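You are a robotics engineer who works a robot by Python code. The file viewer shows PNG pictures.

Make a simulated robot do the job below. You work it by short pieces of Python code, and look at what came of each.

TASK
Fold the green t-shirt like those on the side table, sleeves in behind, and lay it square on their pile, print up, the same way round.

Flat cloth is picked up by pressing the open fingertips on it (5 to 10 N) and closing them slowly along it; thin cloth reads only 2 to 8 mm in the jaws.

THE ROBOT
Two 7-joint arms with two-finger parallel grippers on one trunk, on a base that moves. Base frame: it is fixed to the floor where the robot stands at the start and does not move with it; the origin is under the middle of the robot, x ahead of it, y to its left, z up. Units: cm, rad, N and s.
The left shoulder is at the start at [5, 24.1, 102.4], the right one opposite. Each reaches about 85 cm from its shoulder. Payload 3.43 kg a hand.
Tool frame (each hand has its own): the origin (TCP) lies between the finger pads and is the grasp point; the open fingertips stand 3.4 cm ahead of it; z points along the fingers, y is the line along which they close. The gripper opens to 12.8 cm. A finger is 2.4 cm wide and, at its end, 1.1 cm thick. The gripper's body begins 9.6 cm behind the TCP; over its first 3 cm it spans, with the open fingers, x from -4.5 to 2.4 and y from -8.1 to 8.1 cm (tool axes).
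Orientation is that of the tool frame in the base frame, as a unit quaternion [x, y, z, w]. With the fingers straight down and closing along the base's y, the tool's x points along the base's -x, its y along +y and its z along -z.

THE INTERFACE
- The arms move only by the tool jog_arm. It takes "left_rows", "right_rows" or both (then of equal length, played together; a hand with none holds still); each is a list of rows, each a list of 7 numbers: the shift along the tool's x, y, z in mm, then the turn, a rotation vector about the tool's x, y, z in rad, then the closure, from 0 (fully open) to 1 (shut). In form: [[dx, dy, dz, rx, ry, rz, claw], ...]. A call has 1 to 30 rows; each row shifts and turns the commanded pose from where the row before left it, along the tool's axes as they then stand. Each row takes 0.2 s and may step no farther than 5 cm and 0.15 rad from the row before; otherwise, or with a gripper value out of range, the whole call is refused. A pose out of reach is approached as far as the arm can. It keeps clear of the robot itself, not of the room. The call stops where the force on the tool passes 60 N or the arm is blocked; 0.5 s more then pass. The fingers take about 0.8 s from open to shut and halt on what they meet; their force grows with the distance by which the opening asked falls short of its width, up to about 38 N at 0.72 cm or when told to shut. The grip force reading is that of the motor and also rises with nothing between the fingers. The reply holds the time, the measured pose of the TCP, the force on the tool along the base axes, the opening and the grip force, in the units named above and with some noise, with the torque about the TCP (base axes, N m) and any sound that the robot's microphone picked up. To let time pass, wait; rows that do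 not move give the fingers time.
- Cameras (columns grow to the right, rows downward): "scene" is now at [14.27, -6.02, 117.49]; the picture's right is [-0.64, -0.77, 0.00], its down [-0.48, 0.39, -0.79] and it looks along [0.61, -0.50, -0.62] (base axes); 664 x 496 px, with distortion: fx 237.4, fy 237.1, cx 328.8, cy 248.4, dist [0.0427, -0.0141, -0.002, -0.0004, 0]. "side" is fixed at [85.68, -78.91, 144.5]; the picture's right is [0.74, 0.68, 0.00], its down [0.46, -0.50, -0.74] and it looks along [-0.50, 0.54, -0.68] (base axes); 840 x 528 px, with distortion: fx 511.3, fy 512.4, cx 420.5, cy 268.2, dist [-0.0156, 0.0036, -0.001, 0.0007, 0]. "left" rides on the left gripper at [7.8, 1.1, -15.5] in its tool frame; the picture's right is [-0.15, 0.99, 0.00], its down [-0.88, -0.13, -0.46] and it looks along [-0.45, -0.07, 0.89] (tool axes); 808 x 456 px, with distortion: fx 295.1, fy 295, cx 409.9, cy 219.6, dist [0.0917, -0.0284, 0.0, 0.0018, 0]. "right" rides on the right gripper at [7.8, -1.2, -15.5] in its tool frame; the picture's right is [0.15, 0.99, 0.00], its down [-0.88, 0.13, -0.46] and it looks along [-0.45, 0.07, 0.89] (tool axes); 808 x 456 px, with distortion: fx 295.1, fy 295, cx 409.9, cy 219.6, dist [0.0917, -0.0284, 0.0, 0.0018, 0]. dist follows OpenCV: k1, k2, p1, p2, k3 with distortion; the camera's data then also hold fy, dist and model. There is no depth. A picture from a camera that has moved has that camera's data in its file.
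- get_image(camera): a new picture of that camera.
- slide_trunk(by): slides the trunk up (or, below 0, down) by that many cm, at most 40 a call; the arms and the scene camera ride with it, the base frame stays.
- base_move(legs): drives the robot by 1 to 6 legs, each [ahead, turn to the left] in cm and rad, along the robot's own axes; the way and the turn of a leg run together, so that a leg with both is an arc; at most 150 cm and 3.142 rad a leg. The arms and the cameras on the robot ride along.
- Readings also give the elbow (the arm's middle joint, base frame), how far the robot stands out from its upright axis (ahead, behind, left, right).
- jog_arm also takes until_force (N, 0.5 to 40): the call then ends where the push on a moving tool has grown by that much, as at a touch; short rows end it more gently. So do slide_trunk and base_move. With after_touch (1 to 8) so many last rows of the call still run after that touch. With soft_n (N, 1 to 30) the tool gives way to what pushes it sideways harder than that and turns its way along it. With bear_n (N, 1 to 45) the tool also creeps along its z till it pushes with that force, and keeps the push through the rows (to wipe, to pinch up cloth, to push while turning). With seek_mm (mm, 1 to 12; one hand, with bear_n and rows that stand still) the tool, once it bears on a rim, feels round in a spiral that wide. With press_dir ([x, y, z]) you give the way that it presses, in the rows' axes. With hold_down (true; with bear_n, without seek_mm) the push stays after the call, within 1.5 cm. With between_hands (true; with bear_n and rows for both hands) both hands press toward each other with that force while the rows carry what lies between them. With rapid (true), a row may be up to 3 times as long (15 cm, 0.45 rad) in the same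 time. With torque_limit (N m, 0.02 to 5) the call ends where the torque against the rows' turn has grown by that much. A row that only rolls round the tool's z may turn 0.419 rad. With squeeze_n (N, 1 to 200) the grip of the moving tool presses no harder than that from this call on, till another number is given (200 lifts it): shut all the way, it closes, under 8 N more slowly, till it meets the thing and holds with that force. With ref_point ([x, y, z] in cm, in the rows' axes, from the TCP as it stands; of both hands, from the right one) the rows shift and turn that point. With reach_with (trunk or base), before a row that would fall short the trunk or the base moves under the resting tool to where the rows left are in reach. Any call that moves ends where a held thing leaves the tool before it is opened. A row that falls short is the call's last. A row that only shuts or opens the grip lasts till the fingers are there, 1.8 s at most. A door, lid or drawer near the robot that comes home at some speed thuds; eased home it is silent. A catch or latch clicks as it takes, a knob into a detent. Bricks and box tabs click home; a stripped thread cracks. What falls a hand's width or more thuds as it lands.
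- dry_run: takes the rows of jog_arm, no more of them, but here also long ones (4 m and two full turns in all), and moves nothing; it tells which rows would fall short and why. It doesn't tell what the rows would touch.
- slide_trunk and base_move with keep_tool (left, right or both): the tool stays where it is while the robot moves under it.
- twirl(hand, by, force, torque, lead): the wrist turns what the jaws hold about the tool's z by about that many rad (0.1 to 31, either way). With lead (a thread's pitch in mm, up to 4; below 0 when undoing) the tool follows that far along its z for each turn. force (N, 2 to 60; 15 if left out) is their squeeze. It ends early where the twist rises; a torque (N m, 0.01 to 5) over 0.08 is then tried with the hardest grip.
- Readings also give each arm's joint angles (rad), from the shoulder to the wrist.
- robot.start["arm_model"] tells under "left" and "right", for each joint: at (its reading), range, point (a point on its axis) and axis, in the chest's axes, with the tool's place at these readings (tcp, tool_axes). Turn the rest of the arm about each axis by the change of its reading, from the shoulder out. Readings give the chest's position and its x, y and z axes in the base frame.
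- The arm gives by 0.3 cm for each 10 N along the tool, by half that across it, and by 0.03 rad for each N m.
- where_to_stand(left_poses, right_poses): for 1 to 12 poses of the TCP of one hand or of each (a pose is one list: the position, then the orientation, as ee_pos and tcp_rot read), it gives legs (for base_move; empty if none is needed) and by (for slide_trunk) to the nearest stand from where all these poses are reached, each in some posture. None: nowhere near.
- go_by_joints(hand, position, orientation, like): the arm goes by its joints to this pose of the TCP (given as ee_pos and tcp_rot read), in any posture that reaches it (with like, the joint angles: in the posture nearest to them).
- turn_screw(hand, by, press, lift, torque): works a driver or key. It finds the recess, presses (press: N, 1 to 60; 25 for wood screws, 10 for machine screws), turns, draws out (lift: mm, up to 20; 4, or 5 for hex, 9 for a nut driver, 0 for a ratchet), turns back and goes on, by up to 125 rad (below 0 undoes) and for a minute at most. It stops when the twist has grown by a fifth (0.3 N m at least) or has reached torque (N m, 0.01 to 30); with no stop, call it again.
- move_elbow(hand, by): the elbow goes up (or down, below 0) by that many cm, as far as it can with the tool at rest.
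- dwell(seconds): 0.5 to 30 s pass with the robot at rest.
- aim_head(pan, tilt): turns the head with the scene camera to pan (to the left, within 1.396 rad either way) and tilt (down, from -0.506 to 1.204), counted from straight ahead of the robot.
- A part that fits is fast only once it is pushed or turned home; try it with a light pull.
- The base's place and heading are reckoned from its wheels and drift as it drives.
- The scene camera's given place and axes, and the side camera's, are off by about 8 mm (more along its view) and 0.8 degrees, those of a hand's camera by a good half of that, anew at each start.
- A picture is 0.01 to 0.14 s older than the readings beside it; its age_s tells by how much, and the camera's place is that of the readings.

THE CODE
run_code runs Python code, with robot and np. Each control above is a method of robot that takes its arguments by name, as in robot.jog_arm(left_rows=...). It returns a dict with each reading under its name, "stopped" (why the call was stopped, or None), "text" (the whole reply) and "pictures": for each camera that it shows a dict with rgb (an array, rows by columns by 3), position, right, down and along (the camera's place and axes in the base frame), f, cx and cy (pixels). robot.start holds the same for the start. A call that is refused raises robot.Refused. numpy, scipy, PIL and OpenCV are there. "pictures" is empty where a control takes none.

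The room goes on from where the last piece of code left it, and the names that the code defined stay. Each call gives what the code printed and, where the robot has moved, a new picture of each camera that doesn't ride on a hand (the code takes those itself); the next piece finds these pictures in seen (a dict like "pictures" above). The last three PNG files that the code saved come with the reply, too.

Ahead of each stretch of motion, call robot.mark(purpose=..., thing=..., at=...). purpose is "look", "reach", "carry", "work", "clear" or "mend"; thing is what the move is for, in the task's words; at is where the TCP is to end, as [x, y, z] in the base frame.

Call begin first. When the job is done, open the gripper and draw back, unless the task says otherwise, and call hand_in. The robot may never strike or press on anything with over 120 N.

Request:
begin()

```text
The code runs in /workdir/runs/start0.
clock: 0.0
left_ee_pos: [30.23, -3.87, 109.7]
left_tcp_rot: [0.0, 1.0, -0.001, -0.001]
left_wrist_force: [0.0, 0.0, 0.0]
left_moment: [0.0, 0.0, 0.0]
left_finger_gap: 12.8
left_grip_force: 0.1
left_joint angles: [2.543, 0.084, -1.681, 1.426, -0.607, 1.696, -1.792]
left_elbow: [22.7, 24.7, 127.9]
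right_ee_pos: [24.88, -36.29, 112.22]
right_tcp_rot: [-0.002, 1.0, 0.002, 0.0]
right_wrist_force: [0.0, 0.0, 0.0]
right_moment: [0.0, 0.0, 0.0]
right_finger_gap: 12.8
right_grip_force: 0.0
right_joint angles: [0.379, 2.398, 0.225, 1.812, -0.592, 1.899, -2.798]
right_elbow: [-1.7, -44.8, 124.6]
trunk travel left (down, up): [-19.5, 20.6]
robot x, y, heading: [0.28, -0.19, -0.0]
stands out: [35.0, 28.0, 30.0, 52.0]
chest position: [-0.0, 0.0, 102.37]
chest axes: [[1.0, 0.0, 0.0], [0.0, 1.0, 0.0], [0.0, 0.0, 1.0]]
head pan, tilt: [-0.693, 0.667]
at 0 s; pictures: scene, side
```

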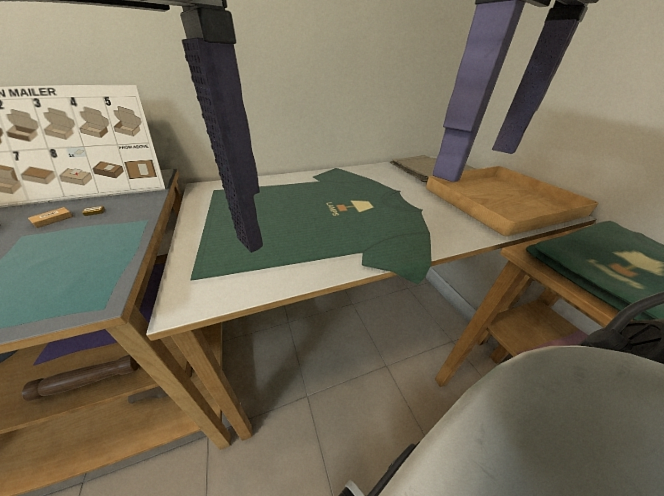

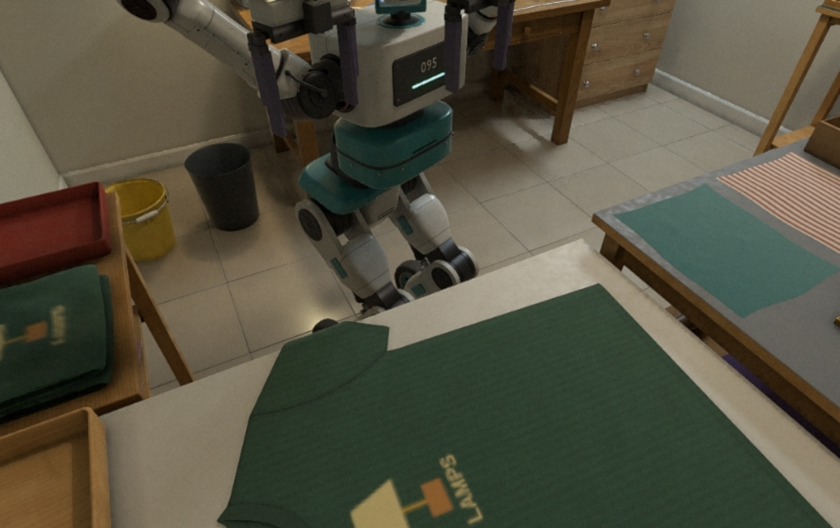

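```python
from PIL import Image
import json
print(robot.start.keys())
for k,v in robot.start.items():
    if k not in ('pictures','text'): print(k, v)
P=robot.start['pictures']
for c in P:
    print(c,{k:v for k,v in P[c].items() if k!='rgb'})
for c in ['left','right']:
    r=robot.get_image(camera=c)
    p=r['pictures'][c]
    print(c,{k:v for k,v in p.items() if k!='rgb'})
    Image.fromarray(p['rgb']).save(f'{c}0.png')
Image.fromarray(P['scene']['rgb']).resize((1992,1488),Image.LANCZOS).save('scene0.png')
```

```text
dict_keys(['stopped', 'text', 'clock', 'left_ee_pos', 'left_tcp_rot', 'left_wrist_force', 'left_moment', 'left_finger_gap', 'left_grip_force', 'left_joint angles', 'left_elbow', 'right_ee_pos', 'right_tcp_rot', 'right_wrist_force', 'right_moment', 'right_finger_gap', 'right_grip_force', 'right_joint angles', 'right_elbow', 'trunk travel left (down, up)', 'robot x, y, heading', 'stands out', 'chest position', 'chest axes', 'head pan, tilt', 'pictures', 'arm_model'])
stopped None
clock 0.0
left_ee_pos [30.23, -3.87, 109.7]
left_tcp_rot [0.0, 1.0, -0.001, -0.001]
left_wrist_force [0.0, 0.0, 0.0]
left_moment [0.0, 0.0, 0.0]
left_finger_gap 12.8
left_grip_force 0.1
left_joint angles [2.543, 0.084, -1.681, 1.426, -0.607, 1.696, -1.792]
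left_elbow [22.7, 24.7, 127.9]
right_ee_pos [24.88, -36.29, 112.22]
right_tcp_rot [-0.002, 1.0, 0.002, 0.0]
right_wrist_force [0.0, 0.0, 0.0]
right_moment [0.0, 0.0, 0.0]
right_finger_gap 12.8
right_grip_force 0.0
right_joint angles [0.379, 2.398, 0.225, 1.812, -0.592, 1.899, -2.798]
right_elbow [-1.7, -44.8, 124.6]
trunk travel left (down, up) [-19.5, 20.6]
robot x, y, heading [0.28, -0.19, -0.0]
stands out [35.0, 28.0, 30.0, 52.0]
chest position [-0.0, 0.0, 102.37]
chest axes [[1.0, 0.0, 0.0], [0.0, 1.0, 0.0], [0.0, 0.0, 1.0]]
head pan, tilt [-0.693, 0.667]
arm_model {'left': {'at': [2.54364, 0.08447, -1.68145, 1.42681, -0.60668, 1.69559, -1.79158], 'range': [[-1.15192, 2.96706], [-0.40143, 2.56563], [-2.56563, 2.56563], [0.03491, 2.51327], [-2.86234, 2.86234], [-2.00713, 2.00713], [-3.00197, 3.00197]], 'point': [[5.0, 17.68, 0.0], [5.0, 24.12, 0.0], [10.22, 24.9, 7.66], [22.67, 24.75, 25.54], [25.83, 15.91, 28.37], [30.27, -3.84, 30.93], [30.26, -3.84, 25.43]], 'axis': [[0.0, -1.0, 0.0], [-0.8265, 0.0, 0.563], [-0.561, -0.0844, -0.8235], [0.8162, 0.1101, -0.5672], [-0.2176, 0.968, -0.1253], [0.9757, 0.2191, -0.002], [0.0018, 0.0012, 1.0]], 'slides': [False, False, False, False, False, False, False], 'tcp': [30.22, -3.86, 7.33], 'tool_axes': [[-1.0, 0.0, 0.0018], [0.0, 1.0, -0.0012], [-0.0018, -0.0012, -1.0]]}, 'right': {'at': [0.37804, 2.39721, 0.22532, 1.81165, -0.59202, 1.89805, -2.79794], 'range': [[-1.15192, 2.96706], [-0.40143, 2.56563], [-2.56563, 2.56563], [0.03491, 2.51327], [-2.86234, 2.86234], [-2.00713, 2.00713], [-3.00197, 3.00197]], 'point': [[5.0, -17.67, 0.0], [5.0, -24.11, 0.0], [2.47, -30.42, 6.36], [-1.72, -44.79, 22.19], [6.71, -42.94, 26.86], [24.87, -36.39, 33.45], [24.87, -36.37, 27.95]], 'axis': [[0.0, -1.0, 0.0], [-0.9294, 0.0, -0.3692], [-0.2715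, -0.6775, 0.6836], [-0.4515, 0.7169, 0.5312], [0.8902, 0.3212, 0.323], [-0.3406, 0.9402, 0.0038], [0.0003, 0.0041, -1.0]], 'slides': [False, False, False, False, False, False, False], 'tcp': [24.87, -36.29, 9.85], 'tool_axes': [[-1.0, -0.0039, -0.0003], [-0.0039, 1.0, 0.0041], [0.0003, 0.0041, -1.0]]}}
scene {'position': array([ 14.27,  -6.02, 117.49]), 'right': array([-0.6381, -0.77  ,  0.    ]), 'down': array([-0.4761,  0.3946, -0.7859]), 'along': array([ 0.6051, -0.5015, -0.6184]), 'f': 237.4, 'cx': 328.8, 'cy': 248.4, 'fy': 237.1, 'dist': array([ 0.0427, -0.0141, -0.002 , -0.0004,  0.    ]), 'model': 'radial', 'age_s': 0.028}
right {'position': array([ 17.11, -37.51, 127.7 ]), 'right': array([-0.1506,  0.9885,  0.0032]), 'down': array([0.8794, 0.1325, 0.4574]), 'along': array([ 0.4517,  0.0718, -0.8893]), 'f': 295.1, 'cx': 409.9, 'cy': 219.6, 'fy': 295.0, 'dist': array([ 0.0917, -0.0284,  0.    ,  0.0018,  0.    ]), 'model': 'radial', 'age_s': 0.044}
left {'position': array([ 22.49,  -2.69, 125.24]), 'right': array([ 0.1461,  0.9892, -0.0018]), 'down': array([ 0.8809, -0.1292,  0.4553]), 'along': array([ 0.4502, -0.0682, -0.8903]), 'f': 295.1, 'cx': 409.9, 'cy': 219.6, 'fy': 295.0, 'dist': array([ 0.0917, -0.0284,  0.    ,  0.0018,  0.    ]), 'model': 'radial', 'age_s': 0.023}
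side {'position': array([ 85.68, -78.91, 144.5 ]), 'right': array([0.7378, 0.675 , 0.    ]), 'down': array([ 0.4561, -0.4986, -0.7371]), 'along': array([-0.4975,  0.5439, -0.6758]), 'f': 511.3, 'cx': 420.5, 'cy': 268.2, 'fy': 512.4, 'dist': array([-0.0156,  0.0036, -0.001 ,  0.0007,  0.    ]), 'model': 'radial', 'age_s': 0.053}
left {'position': array([ 22.49,  -2.69, 125.24]), 'right': array([ 0.1461,  0.9892, -0.0018]), 'down': array([ 0.8809, -0.1292,  0.4553]), 'along': array([ 0.4502, -0.0682, -0.8903]), 'f': 295.1, 'cx': 409.9, 'cy': 219.6, 'fy': 295.0, 'dist': array([ 0.0917, -0.0284,  0.    ,  0.0018,  0.    ]), 'model': 'radial', 'age_s': 0.023}
right {'position': array([ 17.11, -37.51, 127.7 ]), 'right': array([-0.1506,  0.9885,  0.0032]), 'down': array([0.8794, 0.1325, 0.4574]), 'along': array([ 0.4517,  0.0718, -0.8893]), 'f': 295.1, 'cx': 409.9, 'cy': 219.6, 'fy': 295.0, 'dist': array([ 0.0917, -0.0284,  0.    ,  0.0018,  0.    ]), 'model': 'radial', 'age_s': 0.044}
at 0 s; pictures: left0.png, right0.png, scene0.png
```

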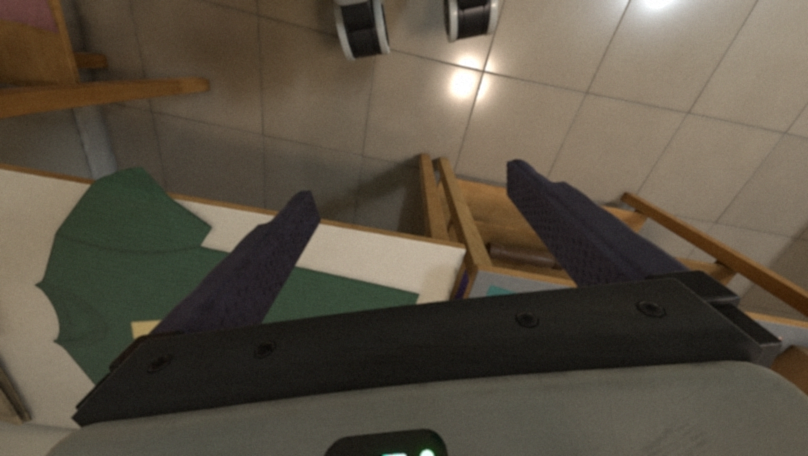

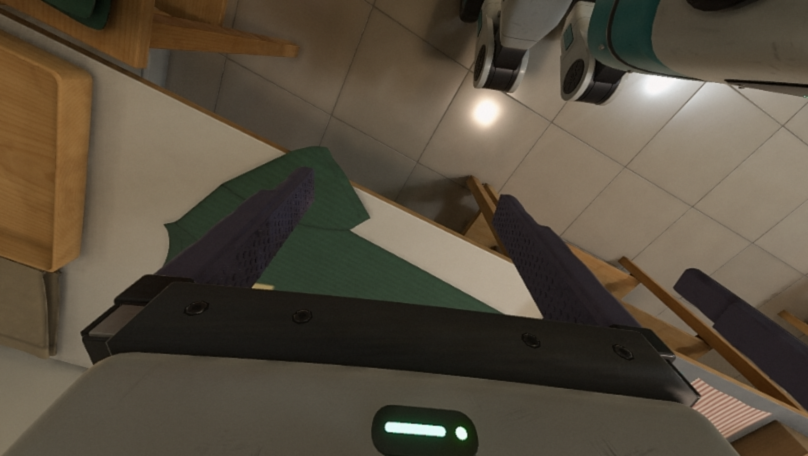

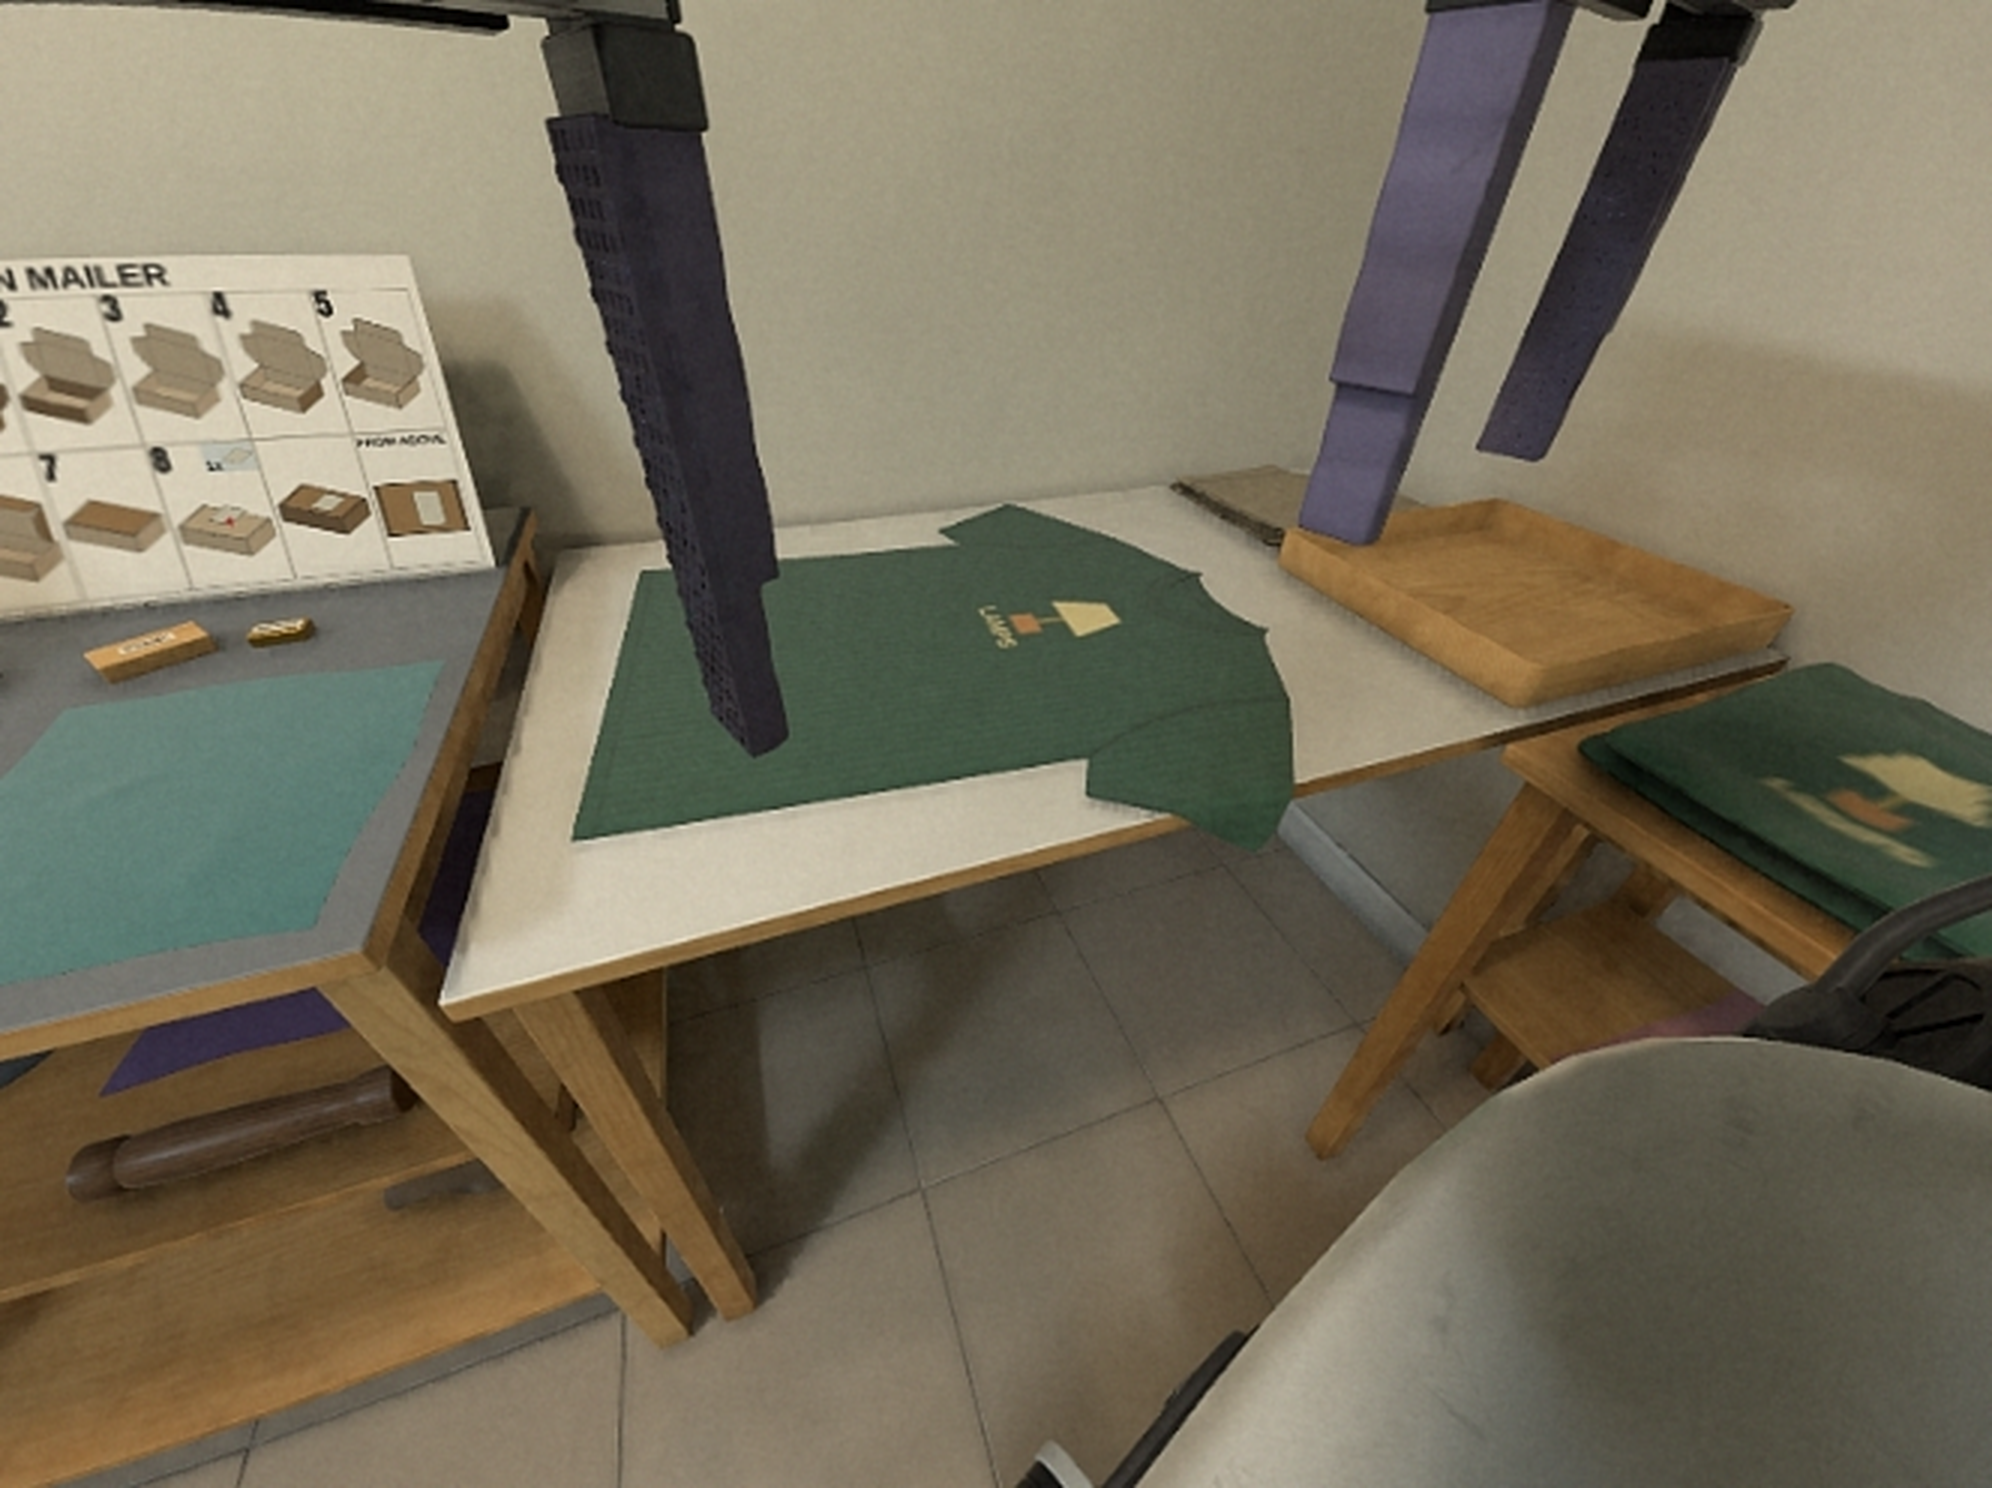

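```python
import cv2
from scipy.spatial.transform import Rotation as Rot
def Kd(p):
    K=np.array([[p['f'],0,p['cx']],[0,p.get('fy',p['f']),p['cy']],[0,0,1.]])
    return K,np.array(p.get('dist',np.zeros(5)),float)
def Rc(p): return np.array([p['right'],p['down'],p['along']],float)
def ray(p,uv):
    K,d=Kd(p)
    x=cv2.undistortPointsIter(np.array(uv,float).reshape(-1,1,2),K,d,None,None,(3,100,1e-9)).reshape(-1,2)
    v=np.c_[x,np.ones(len(x))]@Rc(p)
    return v/np.linalg.norm(v,axis=1,keepdims=True)
def onz(p,uv,z):
    v=ray(p,uv); o=np.array(p['position'],float)
    return o+v*((z-o[2])/v[:,2:3])
def proj(p,X):
    K,d=Kd(p); X=np.array(X,float).reshape(-1,3)
    c=(X-np.array(p['position']))@Rc(p).T
    uv,_=cv2.projectPoints(c,np.zeros(3),np.zeros(3),K,d)
    return uv.reshape(-1,2)
def tri(obs):
    A=np.zeros((3,3));b=np.zeros(3)
    for p,uv in obs:
        v=ray(p,[uv])[0];M=np.eye(3)-np.outer(v,v);A+=M;b+=M@np.array(p['position'])
    X=np.linalg.solve(A,b)
    return X,[np.round(proj(p,X)[0]-uv,1) for p,uv in obs]
def ortho(p,z,x0,x1,y0,y1,s=10,grid=True):
    # top view: up = +x, left=+y
    xs=np.arange(x1,x0,-1/s);ys=np.arange(y1,y0,-1/s)
    Y,X=np.meshgrid(ys,xs)
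    pts=np.c_[X.ravel(),Y.ravel(),np.full(X.size,z)]
    c=(pts-np.array(p['position']))@Rc(p).T
    K,d=Kd(p)
    xn=c[:,0]/c[:,2];yn=c[:,1]/c[:,2];r2=xn**2+yn**2
    rad=1+d[0]*r2+d[1]*r2**2+d[4]*r2**3
    u=K[0,0]*(xn*rad+2*d[2]*xn*yn+d[3]*(r2+2*xn**2))+K[0,2]
    v=K[1,1]*(yn*rad+d[2]*(r2+2*yn**2)+2*d[3]*xn*yn)+K[1,2]
    bad=(c[:,2]<=0)|(r2>3.3);u[bad]=-10;v[bad]=-10
    im=cv2.remap(p['rgb'],u.reshape(X.shape).astype(np.float32),v.reshape(X.shape).astype(np.float32),cv2.INTER_CUBIC)
    im=np.ascontiguousarray(im)
    if grid:
        ov=im.copy()
        for x in range(int(np.ceil(x0/10))*10,int(x1)+1,10):
            r=int(round((x1-x)*s));cv2.line(ov,(0,r),(im.shape[1],r),(255,255,0),1);cv2.putText(im,str(x),(2,r-2),0,0.5,(255,0,0),1);cv2.putText(ov,str(x),(2,r-2),0,0.5,(255,0,0),1)
        for y in range(int(np.ceil(y0/10))*10,int(y1)+1,10):
            r=int(round((y1-y)*s));cv2.line(ov,(r,0),(r,im.shape[0]),(255,255,0),1);cv2.putText(im,str(y),(r+2,14),0,0.5,(255,0,0),1);cv2.putText(ov,str(y),(r+2,14),0,0.5,(255,0,0),1)
        im=cv2.addWeighted(im,0.65,ov,0.35,0)
    return im
def save(im,n): Image.fromarray(im).save(n)
S0,D0,L0,R0=P['scene'],P['side'],P['left'],P['right']
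pts={'hem near':[(S0,(191.3,279.7)),(D0,(599.5,283.5)),(L0,(418,294))],
'armpit near':[(S0,(363,253.3)),(D0,(387,351)),(L0,(201,246)),(R0,(351,230))],
'cuff near low':[(S0,(362.3,265)),(D0,(389,326.5)),(L0,(212,227)),(R0,(370,217))],
'neck near':[(S0,(422.3,210)),(D0,(219,520)),(L0,(37,286)),(R0,(164,225))],
'table corner':[(S0,(147,334)),(D0,(583,239)),(L0,(467,249))],
}
for k,o in pts.items(): print(k,*tri(o))
save(cv2.resize(D0['rgb'],None,fx=2,fy=2,interpolation=cv2.INTER_CUBIC),'side0.png')
```

```text
hem near [63.9900502  -6.69405637 78.07003631] [array([ 0.5, -0.6]), array([-2.9,  1.2]), array([2.6, 1.6])]
armpit near [ 46.08256492 -44.17123143  78.04554861] [array([ 0.1, -1.9]), array([-1.8,  0.6]), array([ 2.8, -0.8]), array([ 1. , -0.6])]
cuff near low [ 42.71485449 -40.55043578  78.24452234] [array([ 0.6, -1.8]), array([-2.6,  1.2]), array([2.6, 0. ]), array([ 2.4, -0.1])]
neck near [ 49.73446898 -77.20579148  78.04429302] [array([ 0.9, -2.6]), array([-0.4,  1.4]), array([ 3.7, -1.9]), array([ 2.8, -1.5])]
table corner [54.95702466  3.69567475 77.49450394] [array([-0.7,  0.7]), array([-2.2,  1. ]), array([1.3, 2.2])]
at 0 s; pictures: side0.png
```

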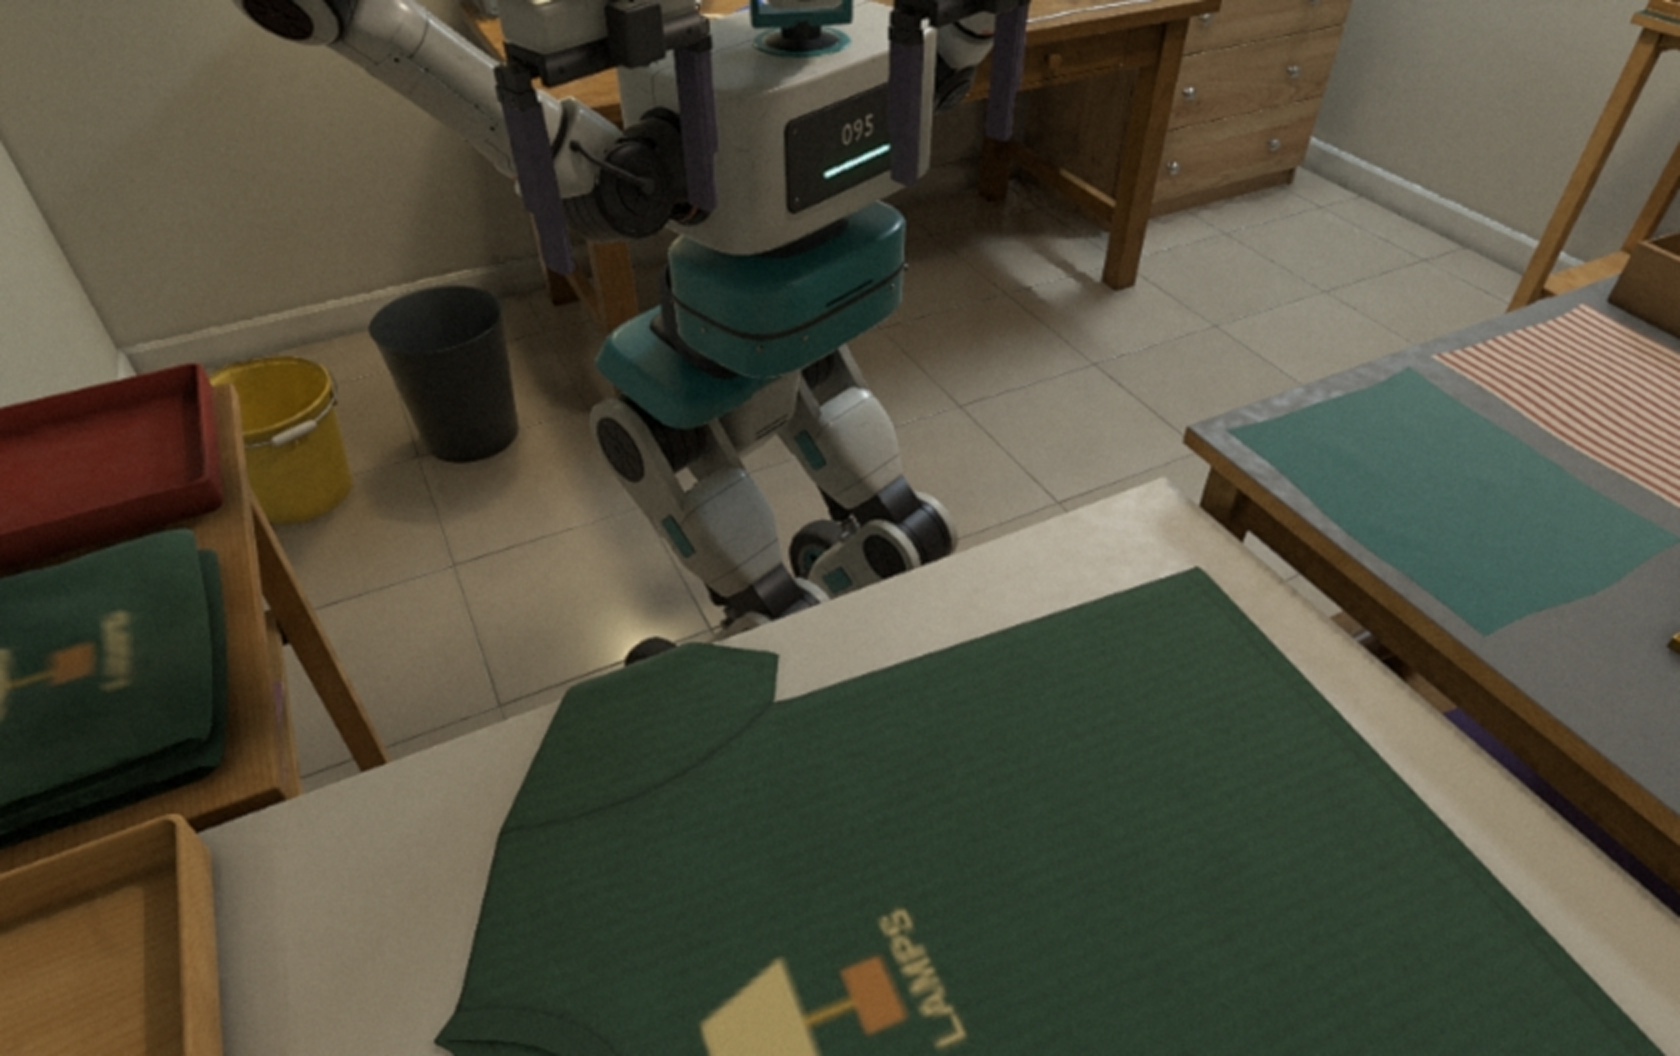

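```python
save(ortho(S0,78,-30,130,-130,20,s=8),'o_scene.png')
save(ortho(D0,78,-30,130,-130,20,s=8),'o_side.png')
```

```text
at 0 s; pictures: o_scene.png, o_side.png
```

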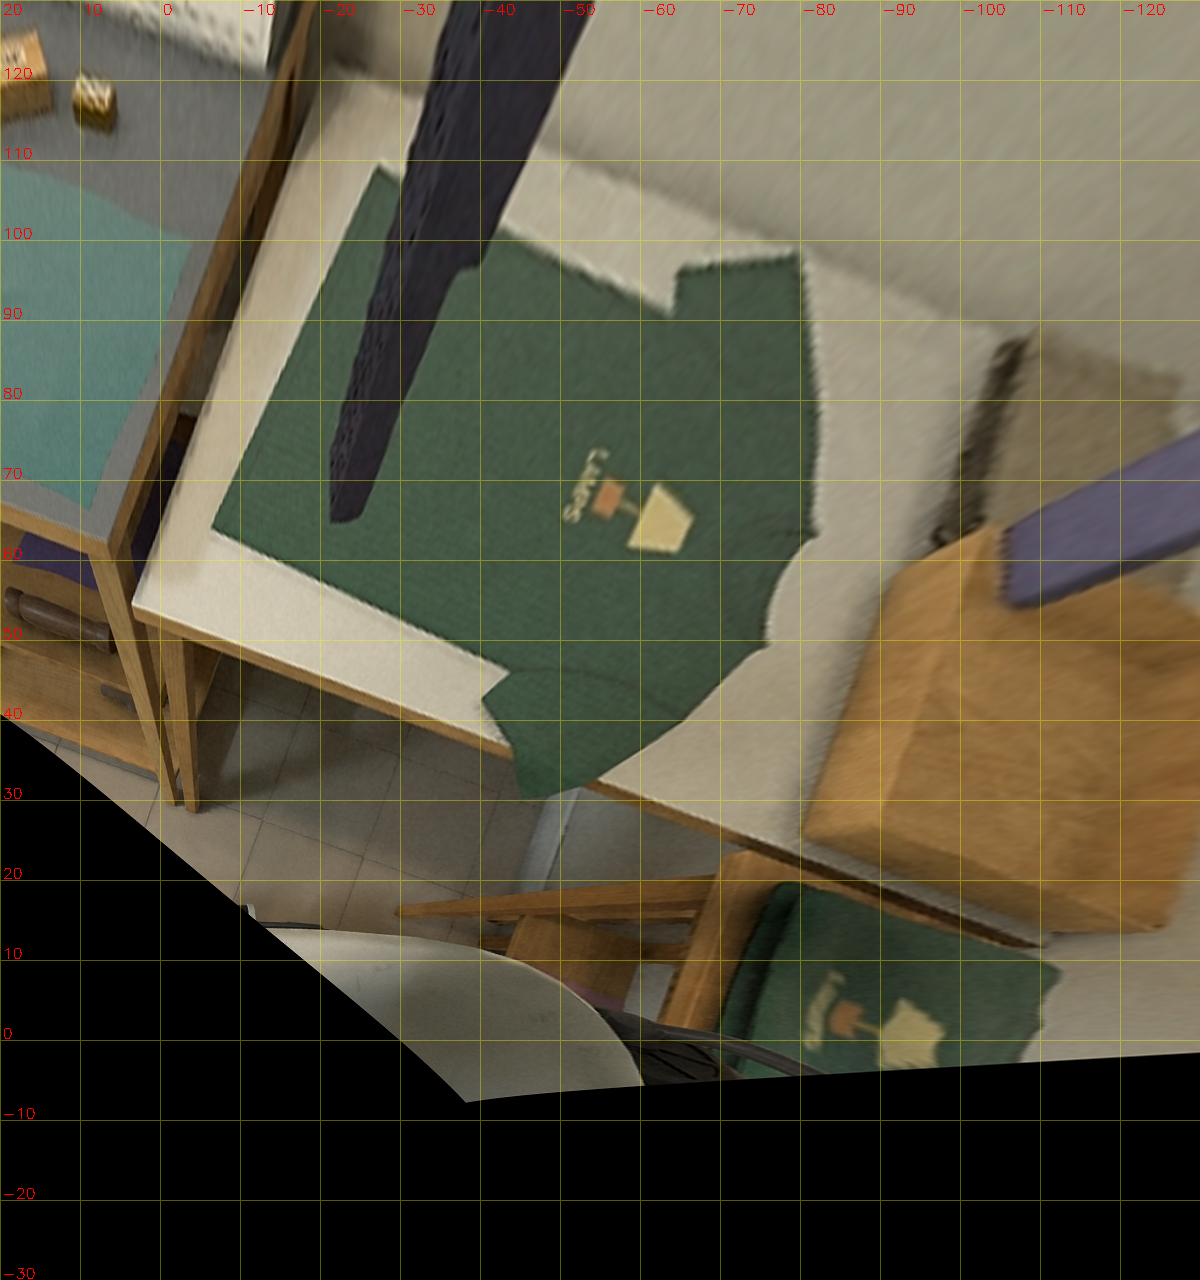

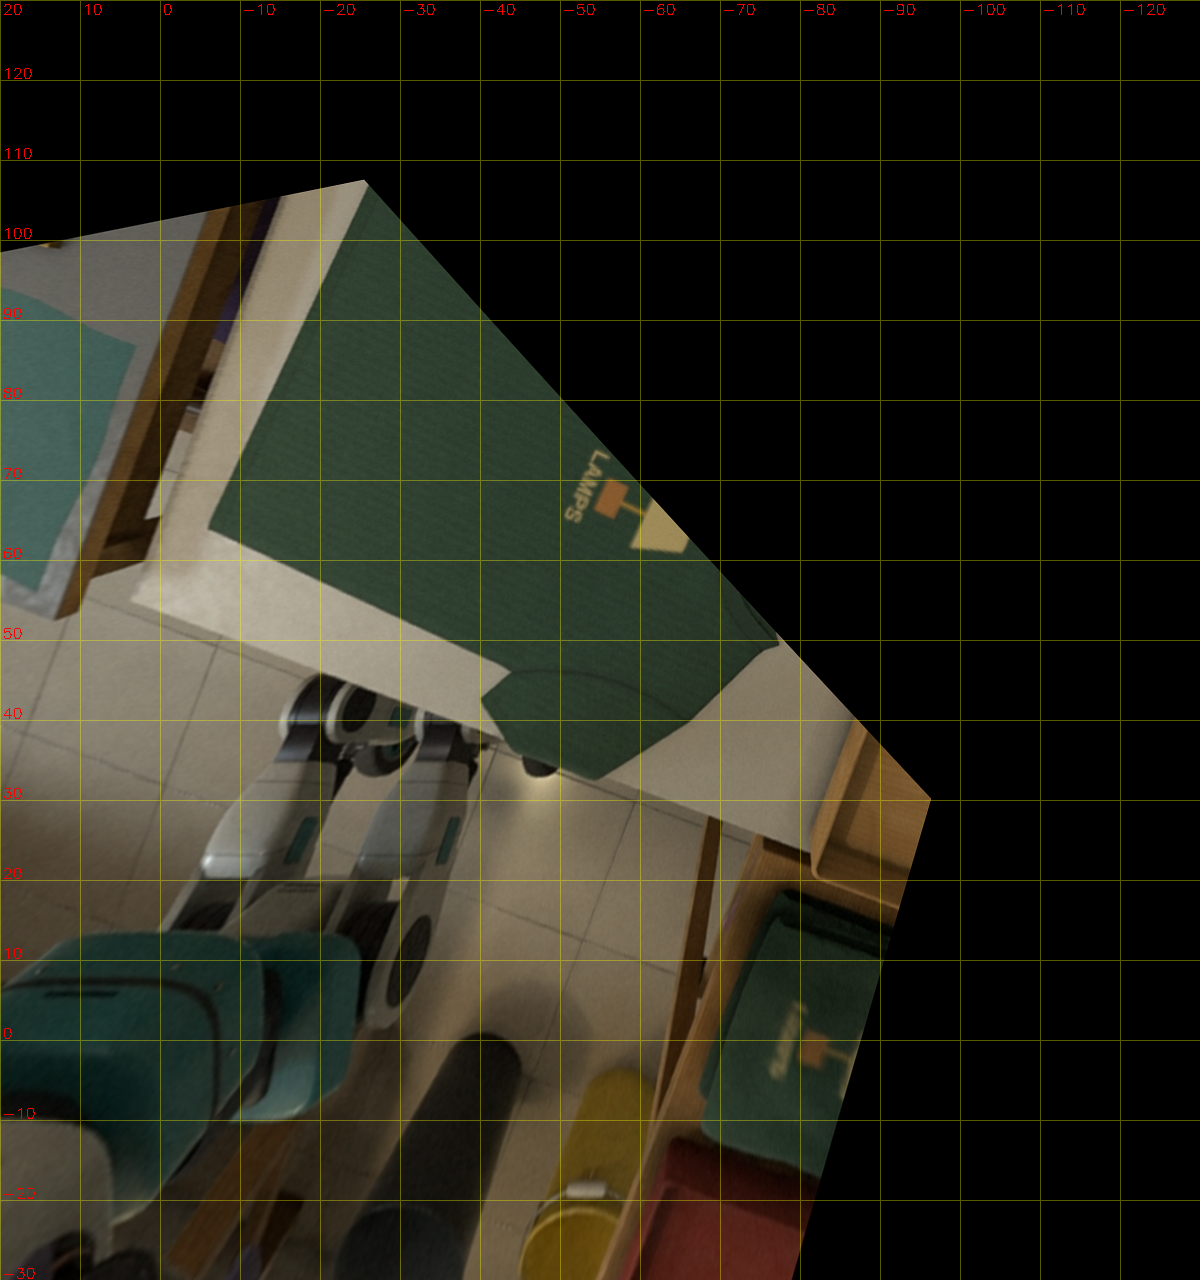

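```python
def avgimg(c,n=6):
    ps=[robot.get_image(camera=c)['pictures'][c] for i in range(n)]
    p=dict(ps[-1]);p['rgb']=np.mean([q['rgb'].astype(float) for q in ps],0).round().astype(np.uint8);return p
def crop(p,x0,y0,x1,y1,s,g=1.0):
    im=p['rgb'][y0:y1,x0:x1].astype(float)/255
    im=(np.clip(im**(1/g),0,1)*255).astype(np.uint8)
    return cv2.resize(im,None,fx=s,fy=s,interpolation=cv2.INTER_CUBIC)
S0=avgimg('scene');D0=avgimg('side')
save(crop(S0,484,200,664,340,8,1.5),'a.png')
save(crop(D0,0,240,180,440,6,1.7),'b.png')
save(crop(S0,290,150,450,295,8,1.3),'c.png')
```

```text
at 0 s; pictures: a.png, b.png, c.png
```

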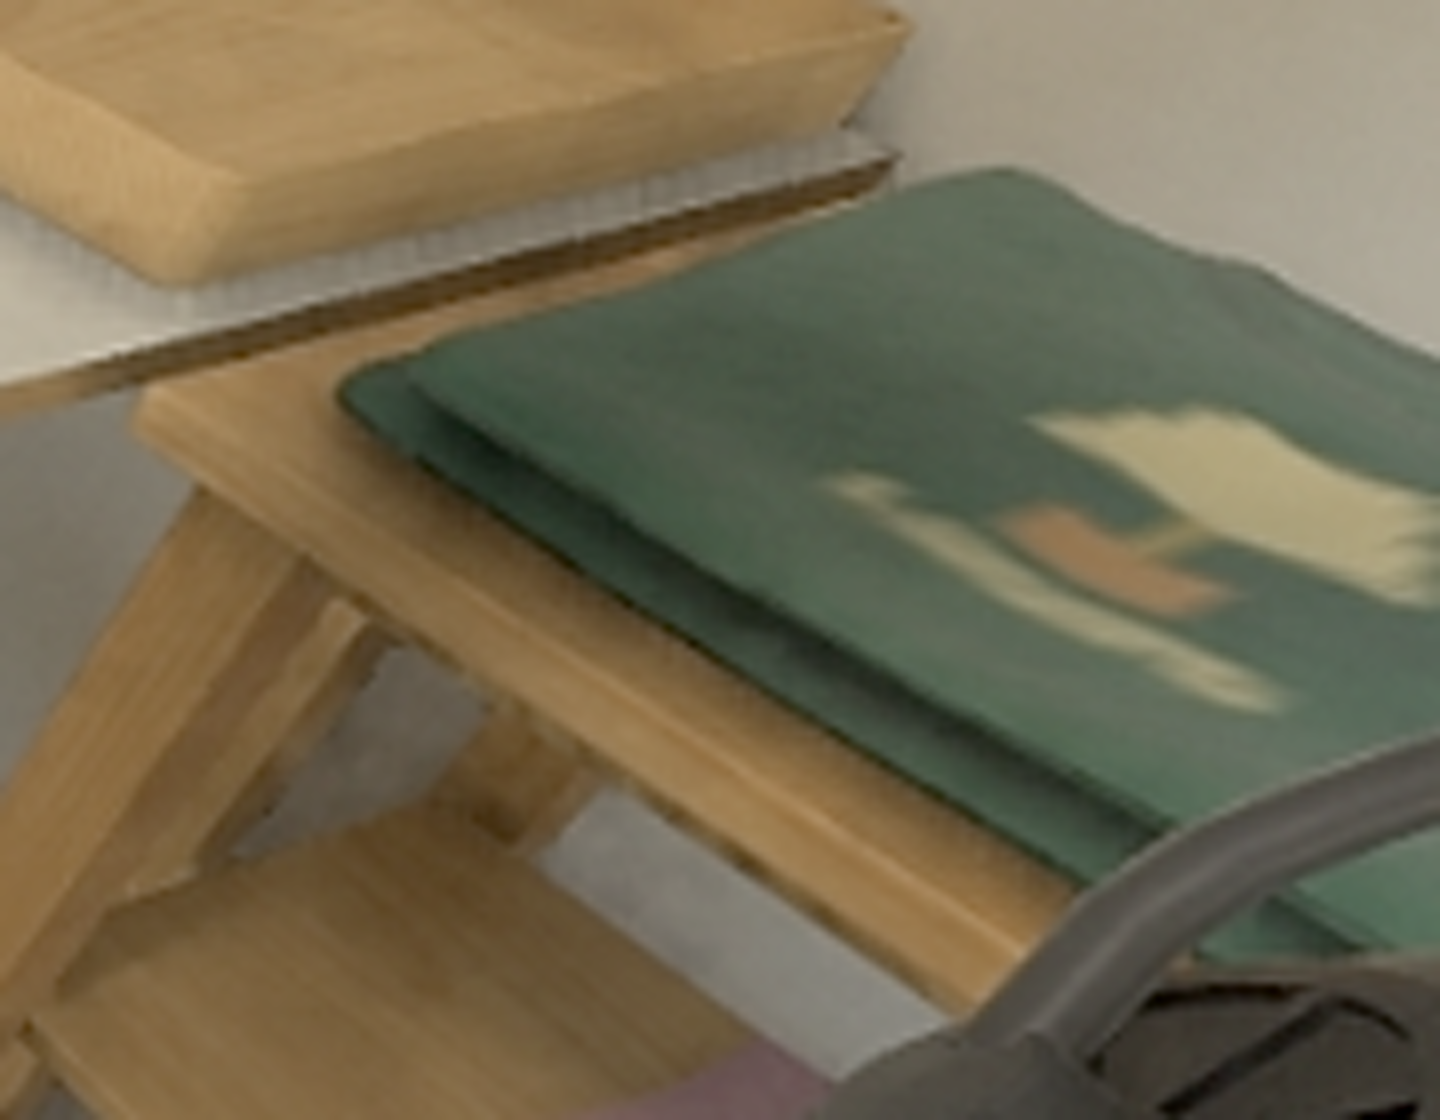

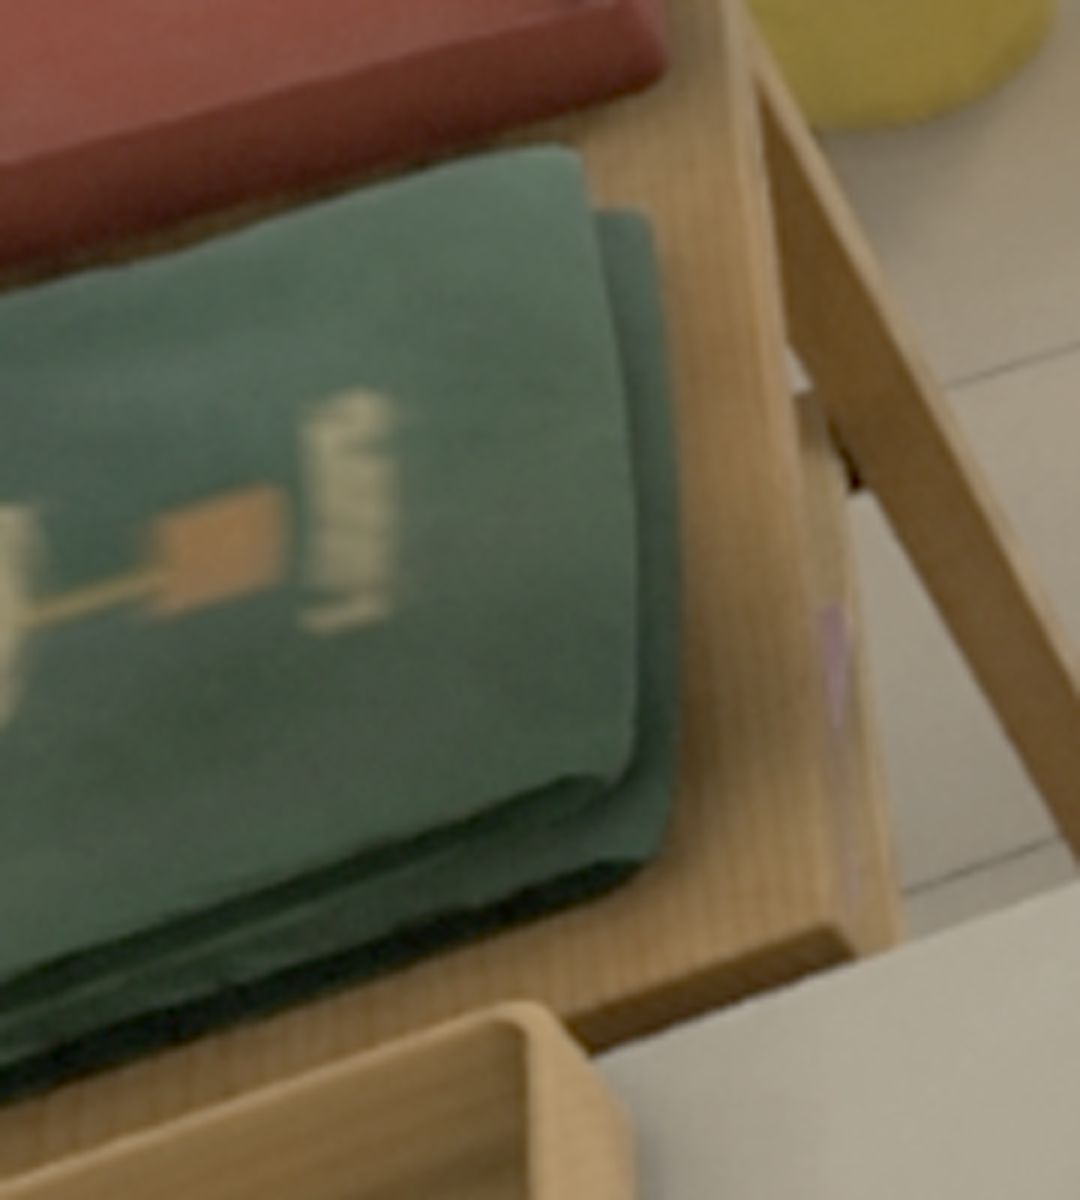

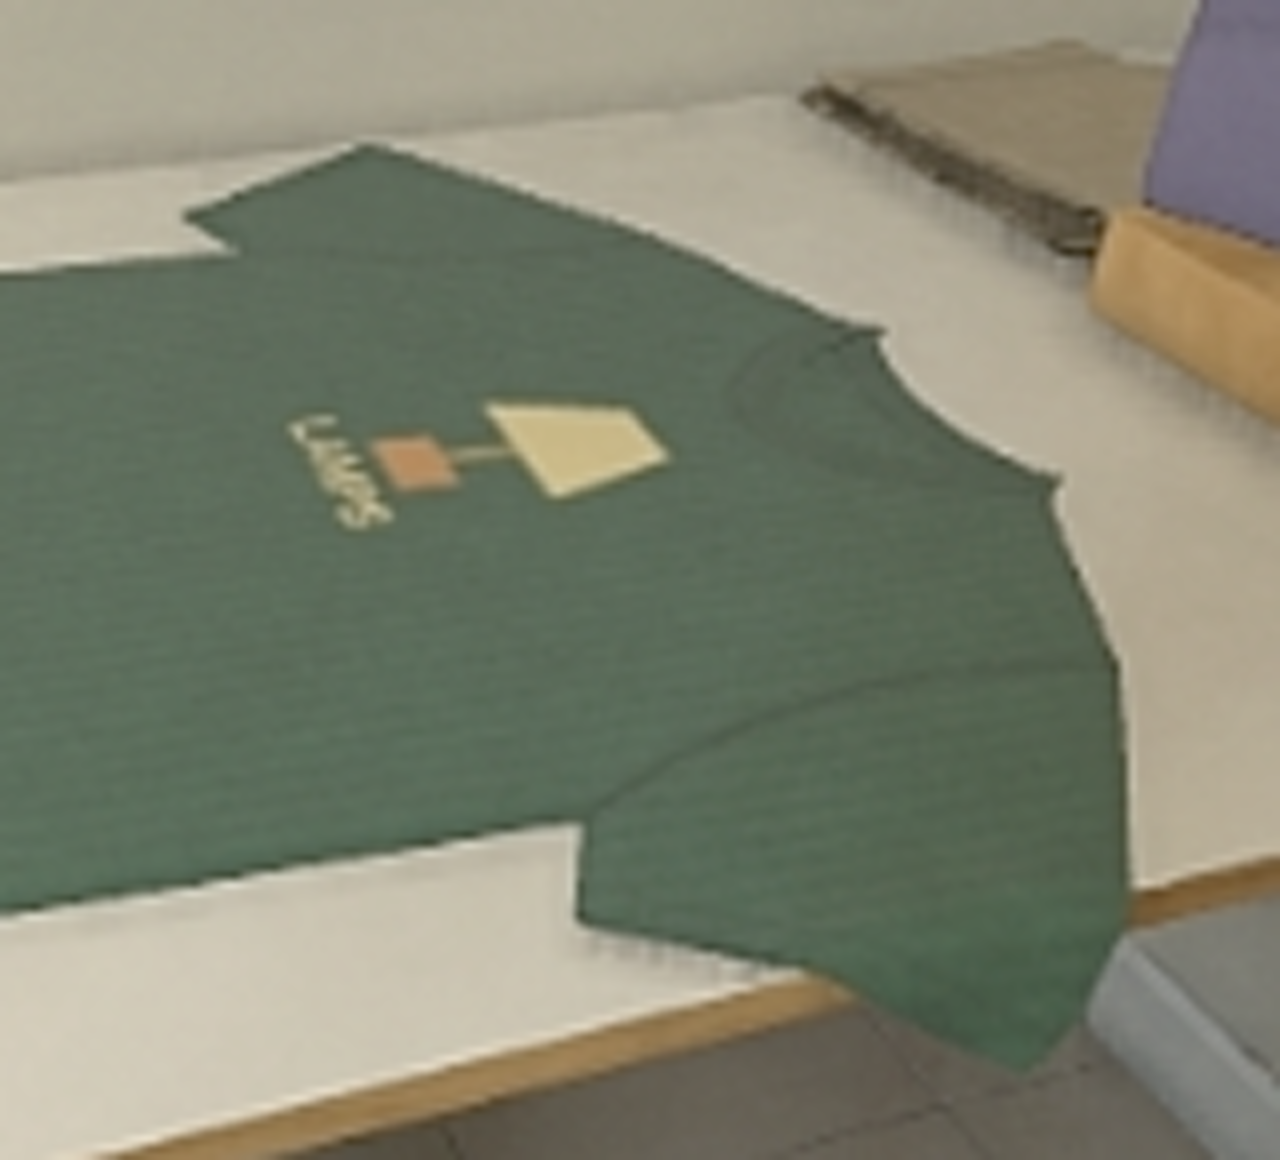

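```python
from scipy.optimize import least_squares
def adj(p,d):
    q=dict(p);R=Rc(p);dR=Rot.from_rotvec(d[3:]).as_matrix()
    R2=dR@R
    q['position']=np.array(p['position'])+d[:3]@R
    q['right'],q['down'],q['along']=R2
    return q
cams={'S':S0,'D':D0,'L':L0,'R':R0}
c_=lambda x,y:(290+x/8-0.5,150+y/8-0.5)
a_=lambda x,y:(484+x/8-0.5,200+y/8-0.5)
b_=lambda x,y:(x/6-0.5,240+y/6-0.5)
s2=lambda x,y:(x/2-0.25,y/2-0.25)
s3=lambda x,y:(x/3-0.33,y/3-0.33)
obs={'hem near':({'S':s3(572,840),'D':s2(1199,566),'L':(418,294)},1),
'armpit':({'S':c_(582,822),'D':s2(775,702),'L':(201,246),'R':(351,230)},1),
'cuff':({'S':c_(577,921),'D':s2(778,654),'L':(212,227),'R':(370,217)},1),
'neck':({'S':c_(1061,478),'D':s2(436,1043),'L':(37,286),'R':(164,225)},1),
'shade':({'S':c_(557,498),'D':s2(781,958),'L':(132,322)},1),
'shade2':({'S':c_(671,457),'D':s2(701,1026)},1),
'base':({'S':c_(396,491),'D':s2(873,957)},1),
'base2':({'S':c_(428,435),'D':s2(867,1036)},1),
'tcorner':({'S':s3(440,1001),'D':s2(1166,478),'L':(467,249)},0),
'pbase':({'S':a_(1115,560),'D':b_(220,550)},0),
'pL':({'S':a_(865,487),'D':b_(345,615)},0),
'stc':({'S':a_(150,392),'D':b_(840,925)},0),
'gcorner':({'S':s3(362,955),'D':s2(1188,426)},0),
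}
names=list(obs);X0=np.array([tri([(cams[c],np.array(u)) for c,u in obs[n][0].items()])[0] for n in names])
def res(x):
    d=x[:24].reshape(4,6);z=x[24];X=x[25:].reshape(-1,3);r=[]
    cs={c:adj(cams[c],d[i]) for i,c in enumerate('SDLR')}
    for i,n in enumerate(names):
        for c,u in obs[n][0].items(): r+=list((proj(cs[c],X[i])[0]-u)/(0.7 if obs[n][1] else 1.5))
        if obs[n][1]: r.append((X[i,2]-z)/0.1)
    for i,s in enumerate([1,1,.55,.55]): r+=list(d[i,:3]/(0.5*s))+list(d[i,3:]/(0.009*s))
    return np.array(r)
so=least_squares(res,np.r_[np.zeros(24),78,X0.ravel()])
dcam=dict(zip('SDLR',so.x[:24].reshape(4,6)));print(so.cost,so.x[24]);print({k:np.round(v,4) for k,v in dcam.items()})
for n,X in zip(names,so.x[25:].reshape(-1,3)):print(n,np.round(X,1))
Sa,Da=adj(S0,dcam['S']),adj(D0,dcam['D'])
zp=so.x[25:].reshape(-1,3)[names.index('pbase')][2]
save(np.hstack([ortho(Sa,zp,-25,35,-120,-60,s=12),ortho(Da,zp,-25,35,-120,-60,s=12)]),'a.png')
```

```text
454.8603524282313 79.14343962637818
{'S': array([ 0.2259,  0.4824, -0.6759, -0.0177, -0.0053, -0.0015]), 'D': array([-1.3123,  1.5618,  1.1182, -0.0228, -0.0056,  0.0028]), 'L': array([ 0.0093,  0.6773, -0.1705, -0.0166, -0.008 ,  0.0118]), 'R': array([ 0.2818,  0.0508, -0.0908,  0.001 , -0.003 ,  0.0009])}
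hem near [62.9 -6.6 79. ]
armpit [ 45.8 -43.9  78.9]
cuff [ 42.5 -40.3  79. ]
neck [ 49.7 -76.7  78.8]
shade [ 60.8 -60.2  80. ]
shade2 [ 60.5 -65.5  79.2]
base [ 65.5 -54.9  79.1]
base2 [ 68.4 -59.   79.2]
tcorner [54.   3.4 78.5]
pbase [  2.6 -81.   81.1]
pL [  7.7 -79.6  81.2]
stc [ 23.4 -74.9  77.8]
gcorner [54.4  4.6 84.4]
at 0 s; pictures: a.png
```

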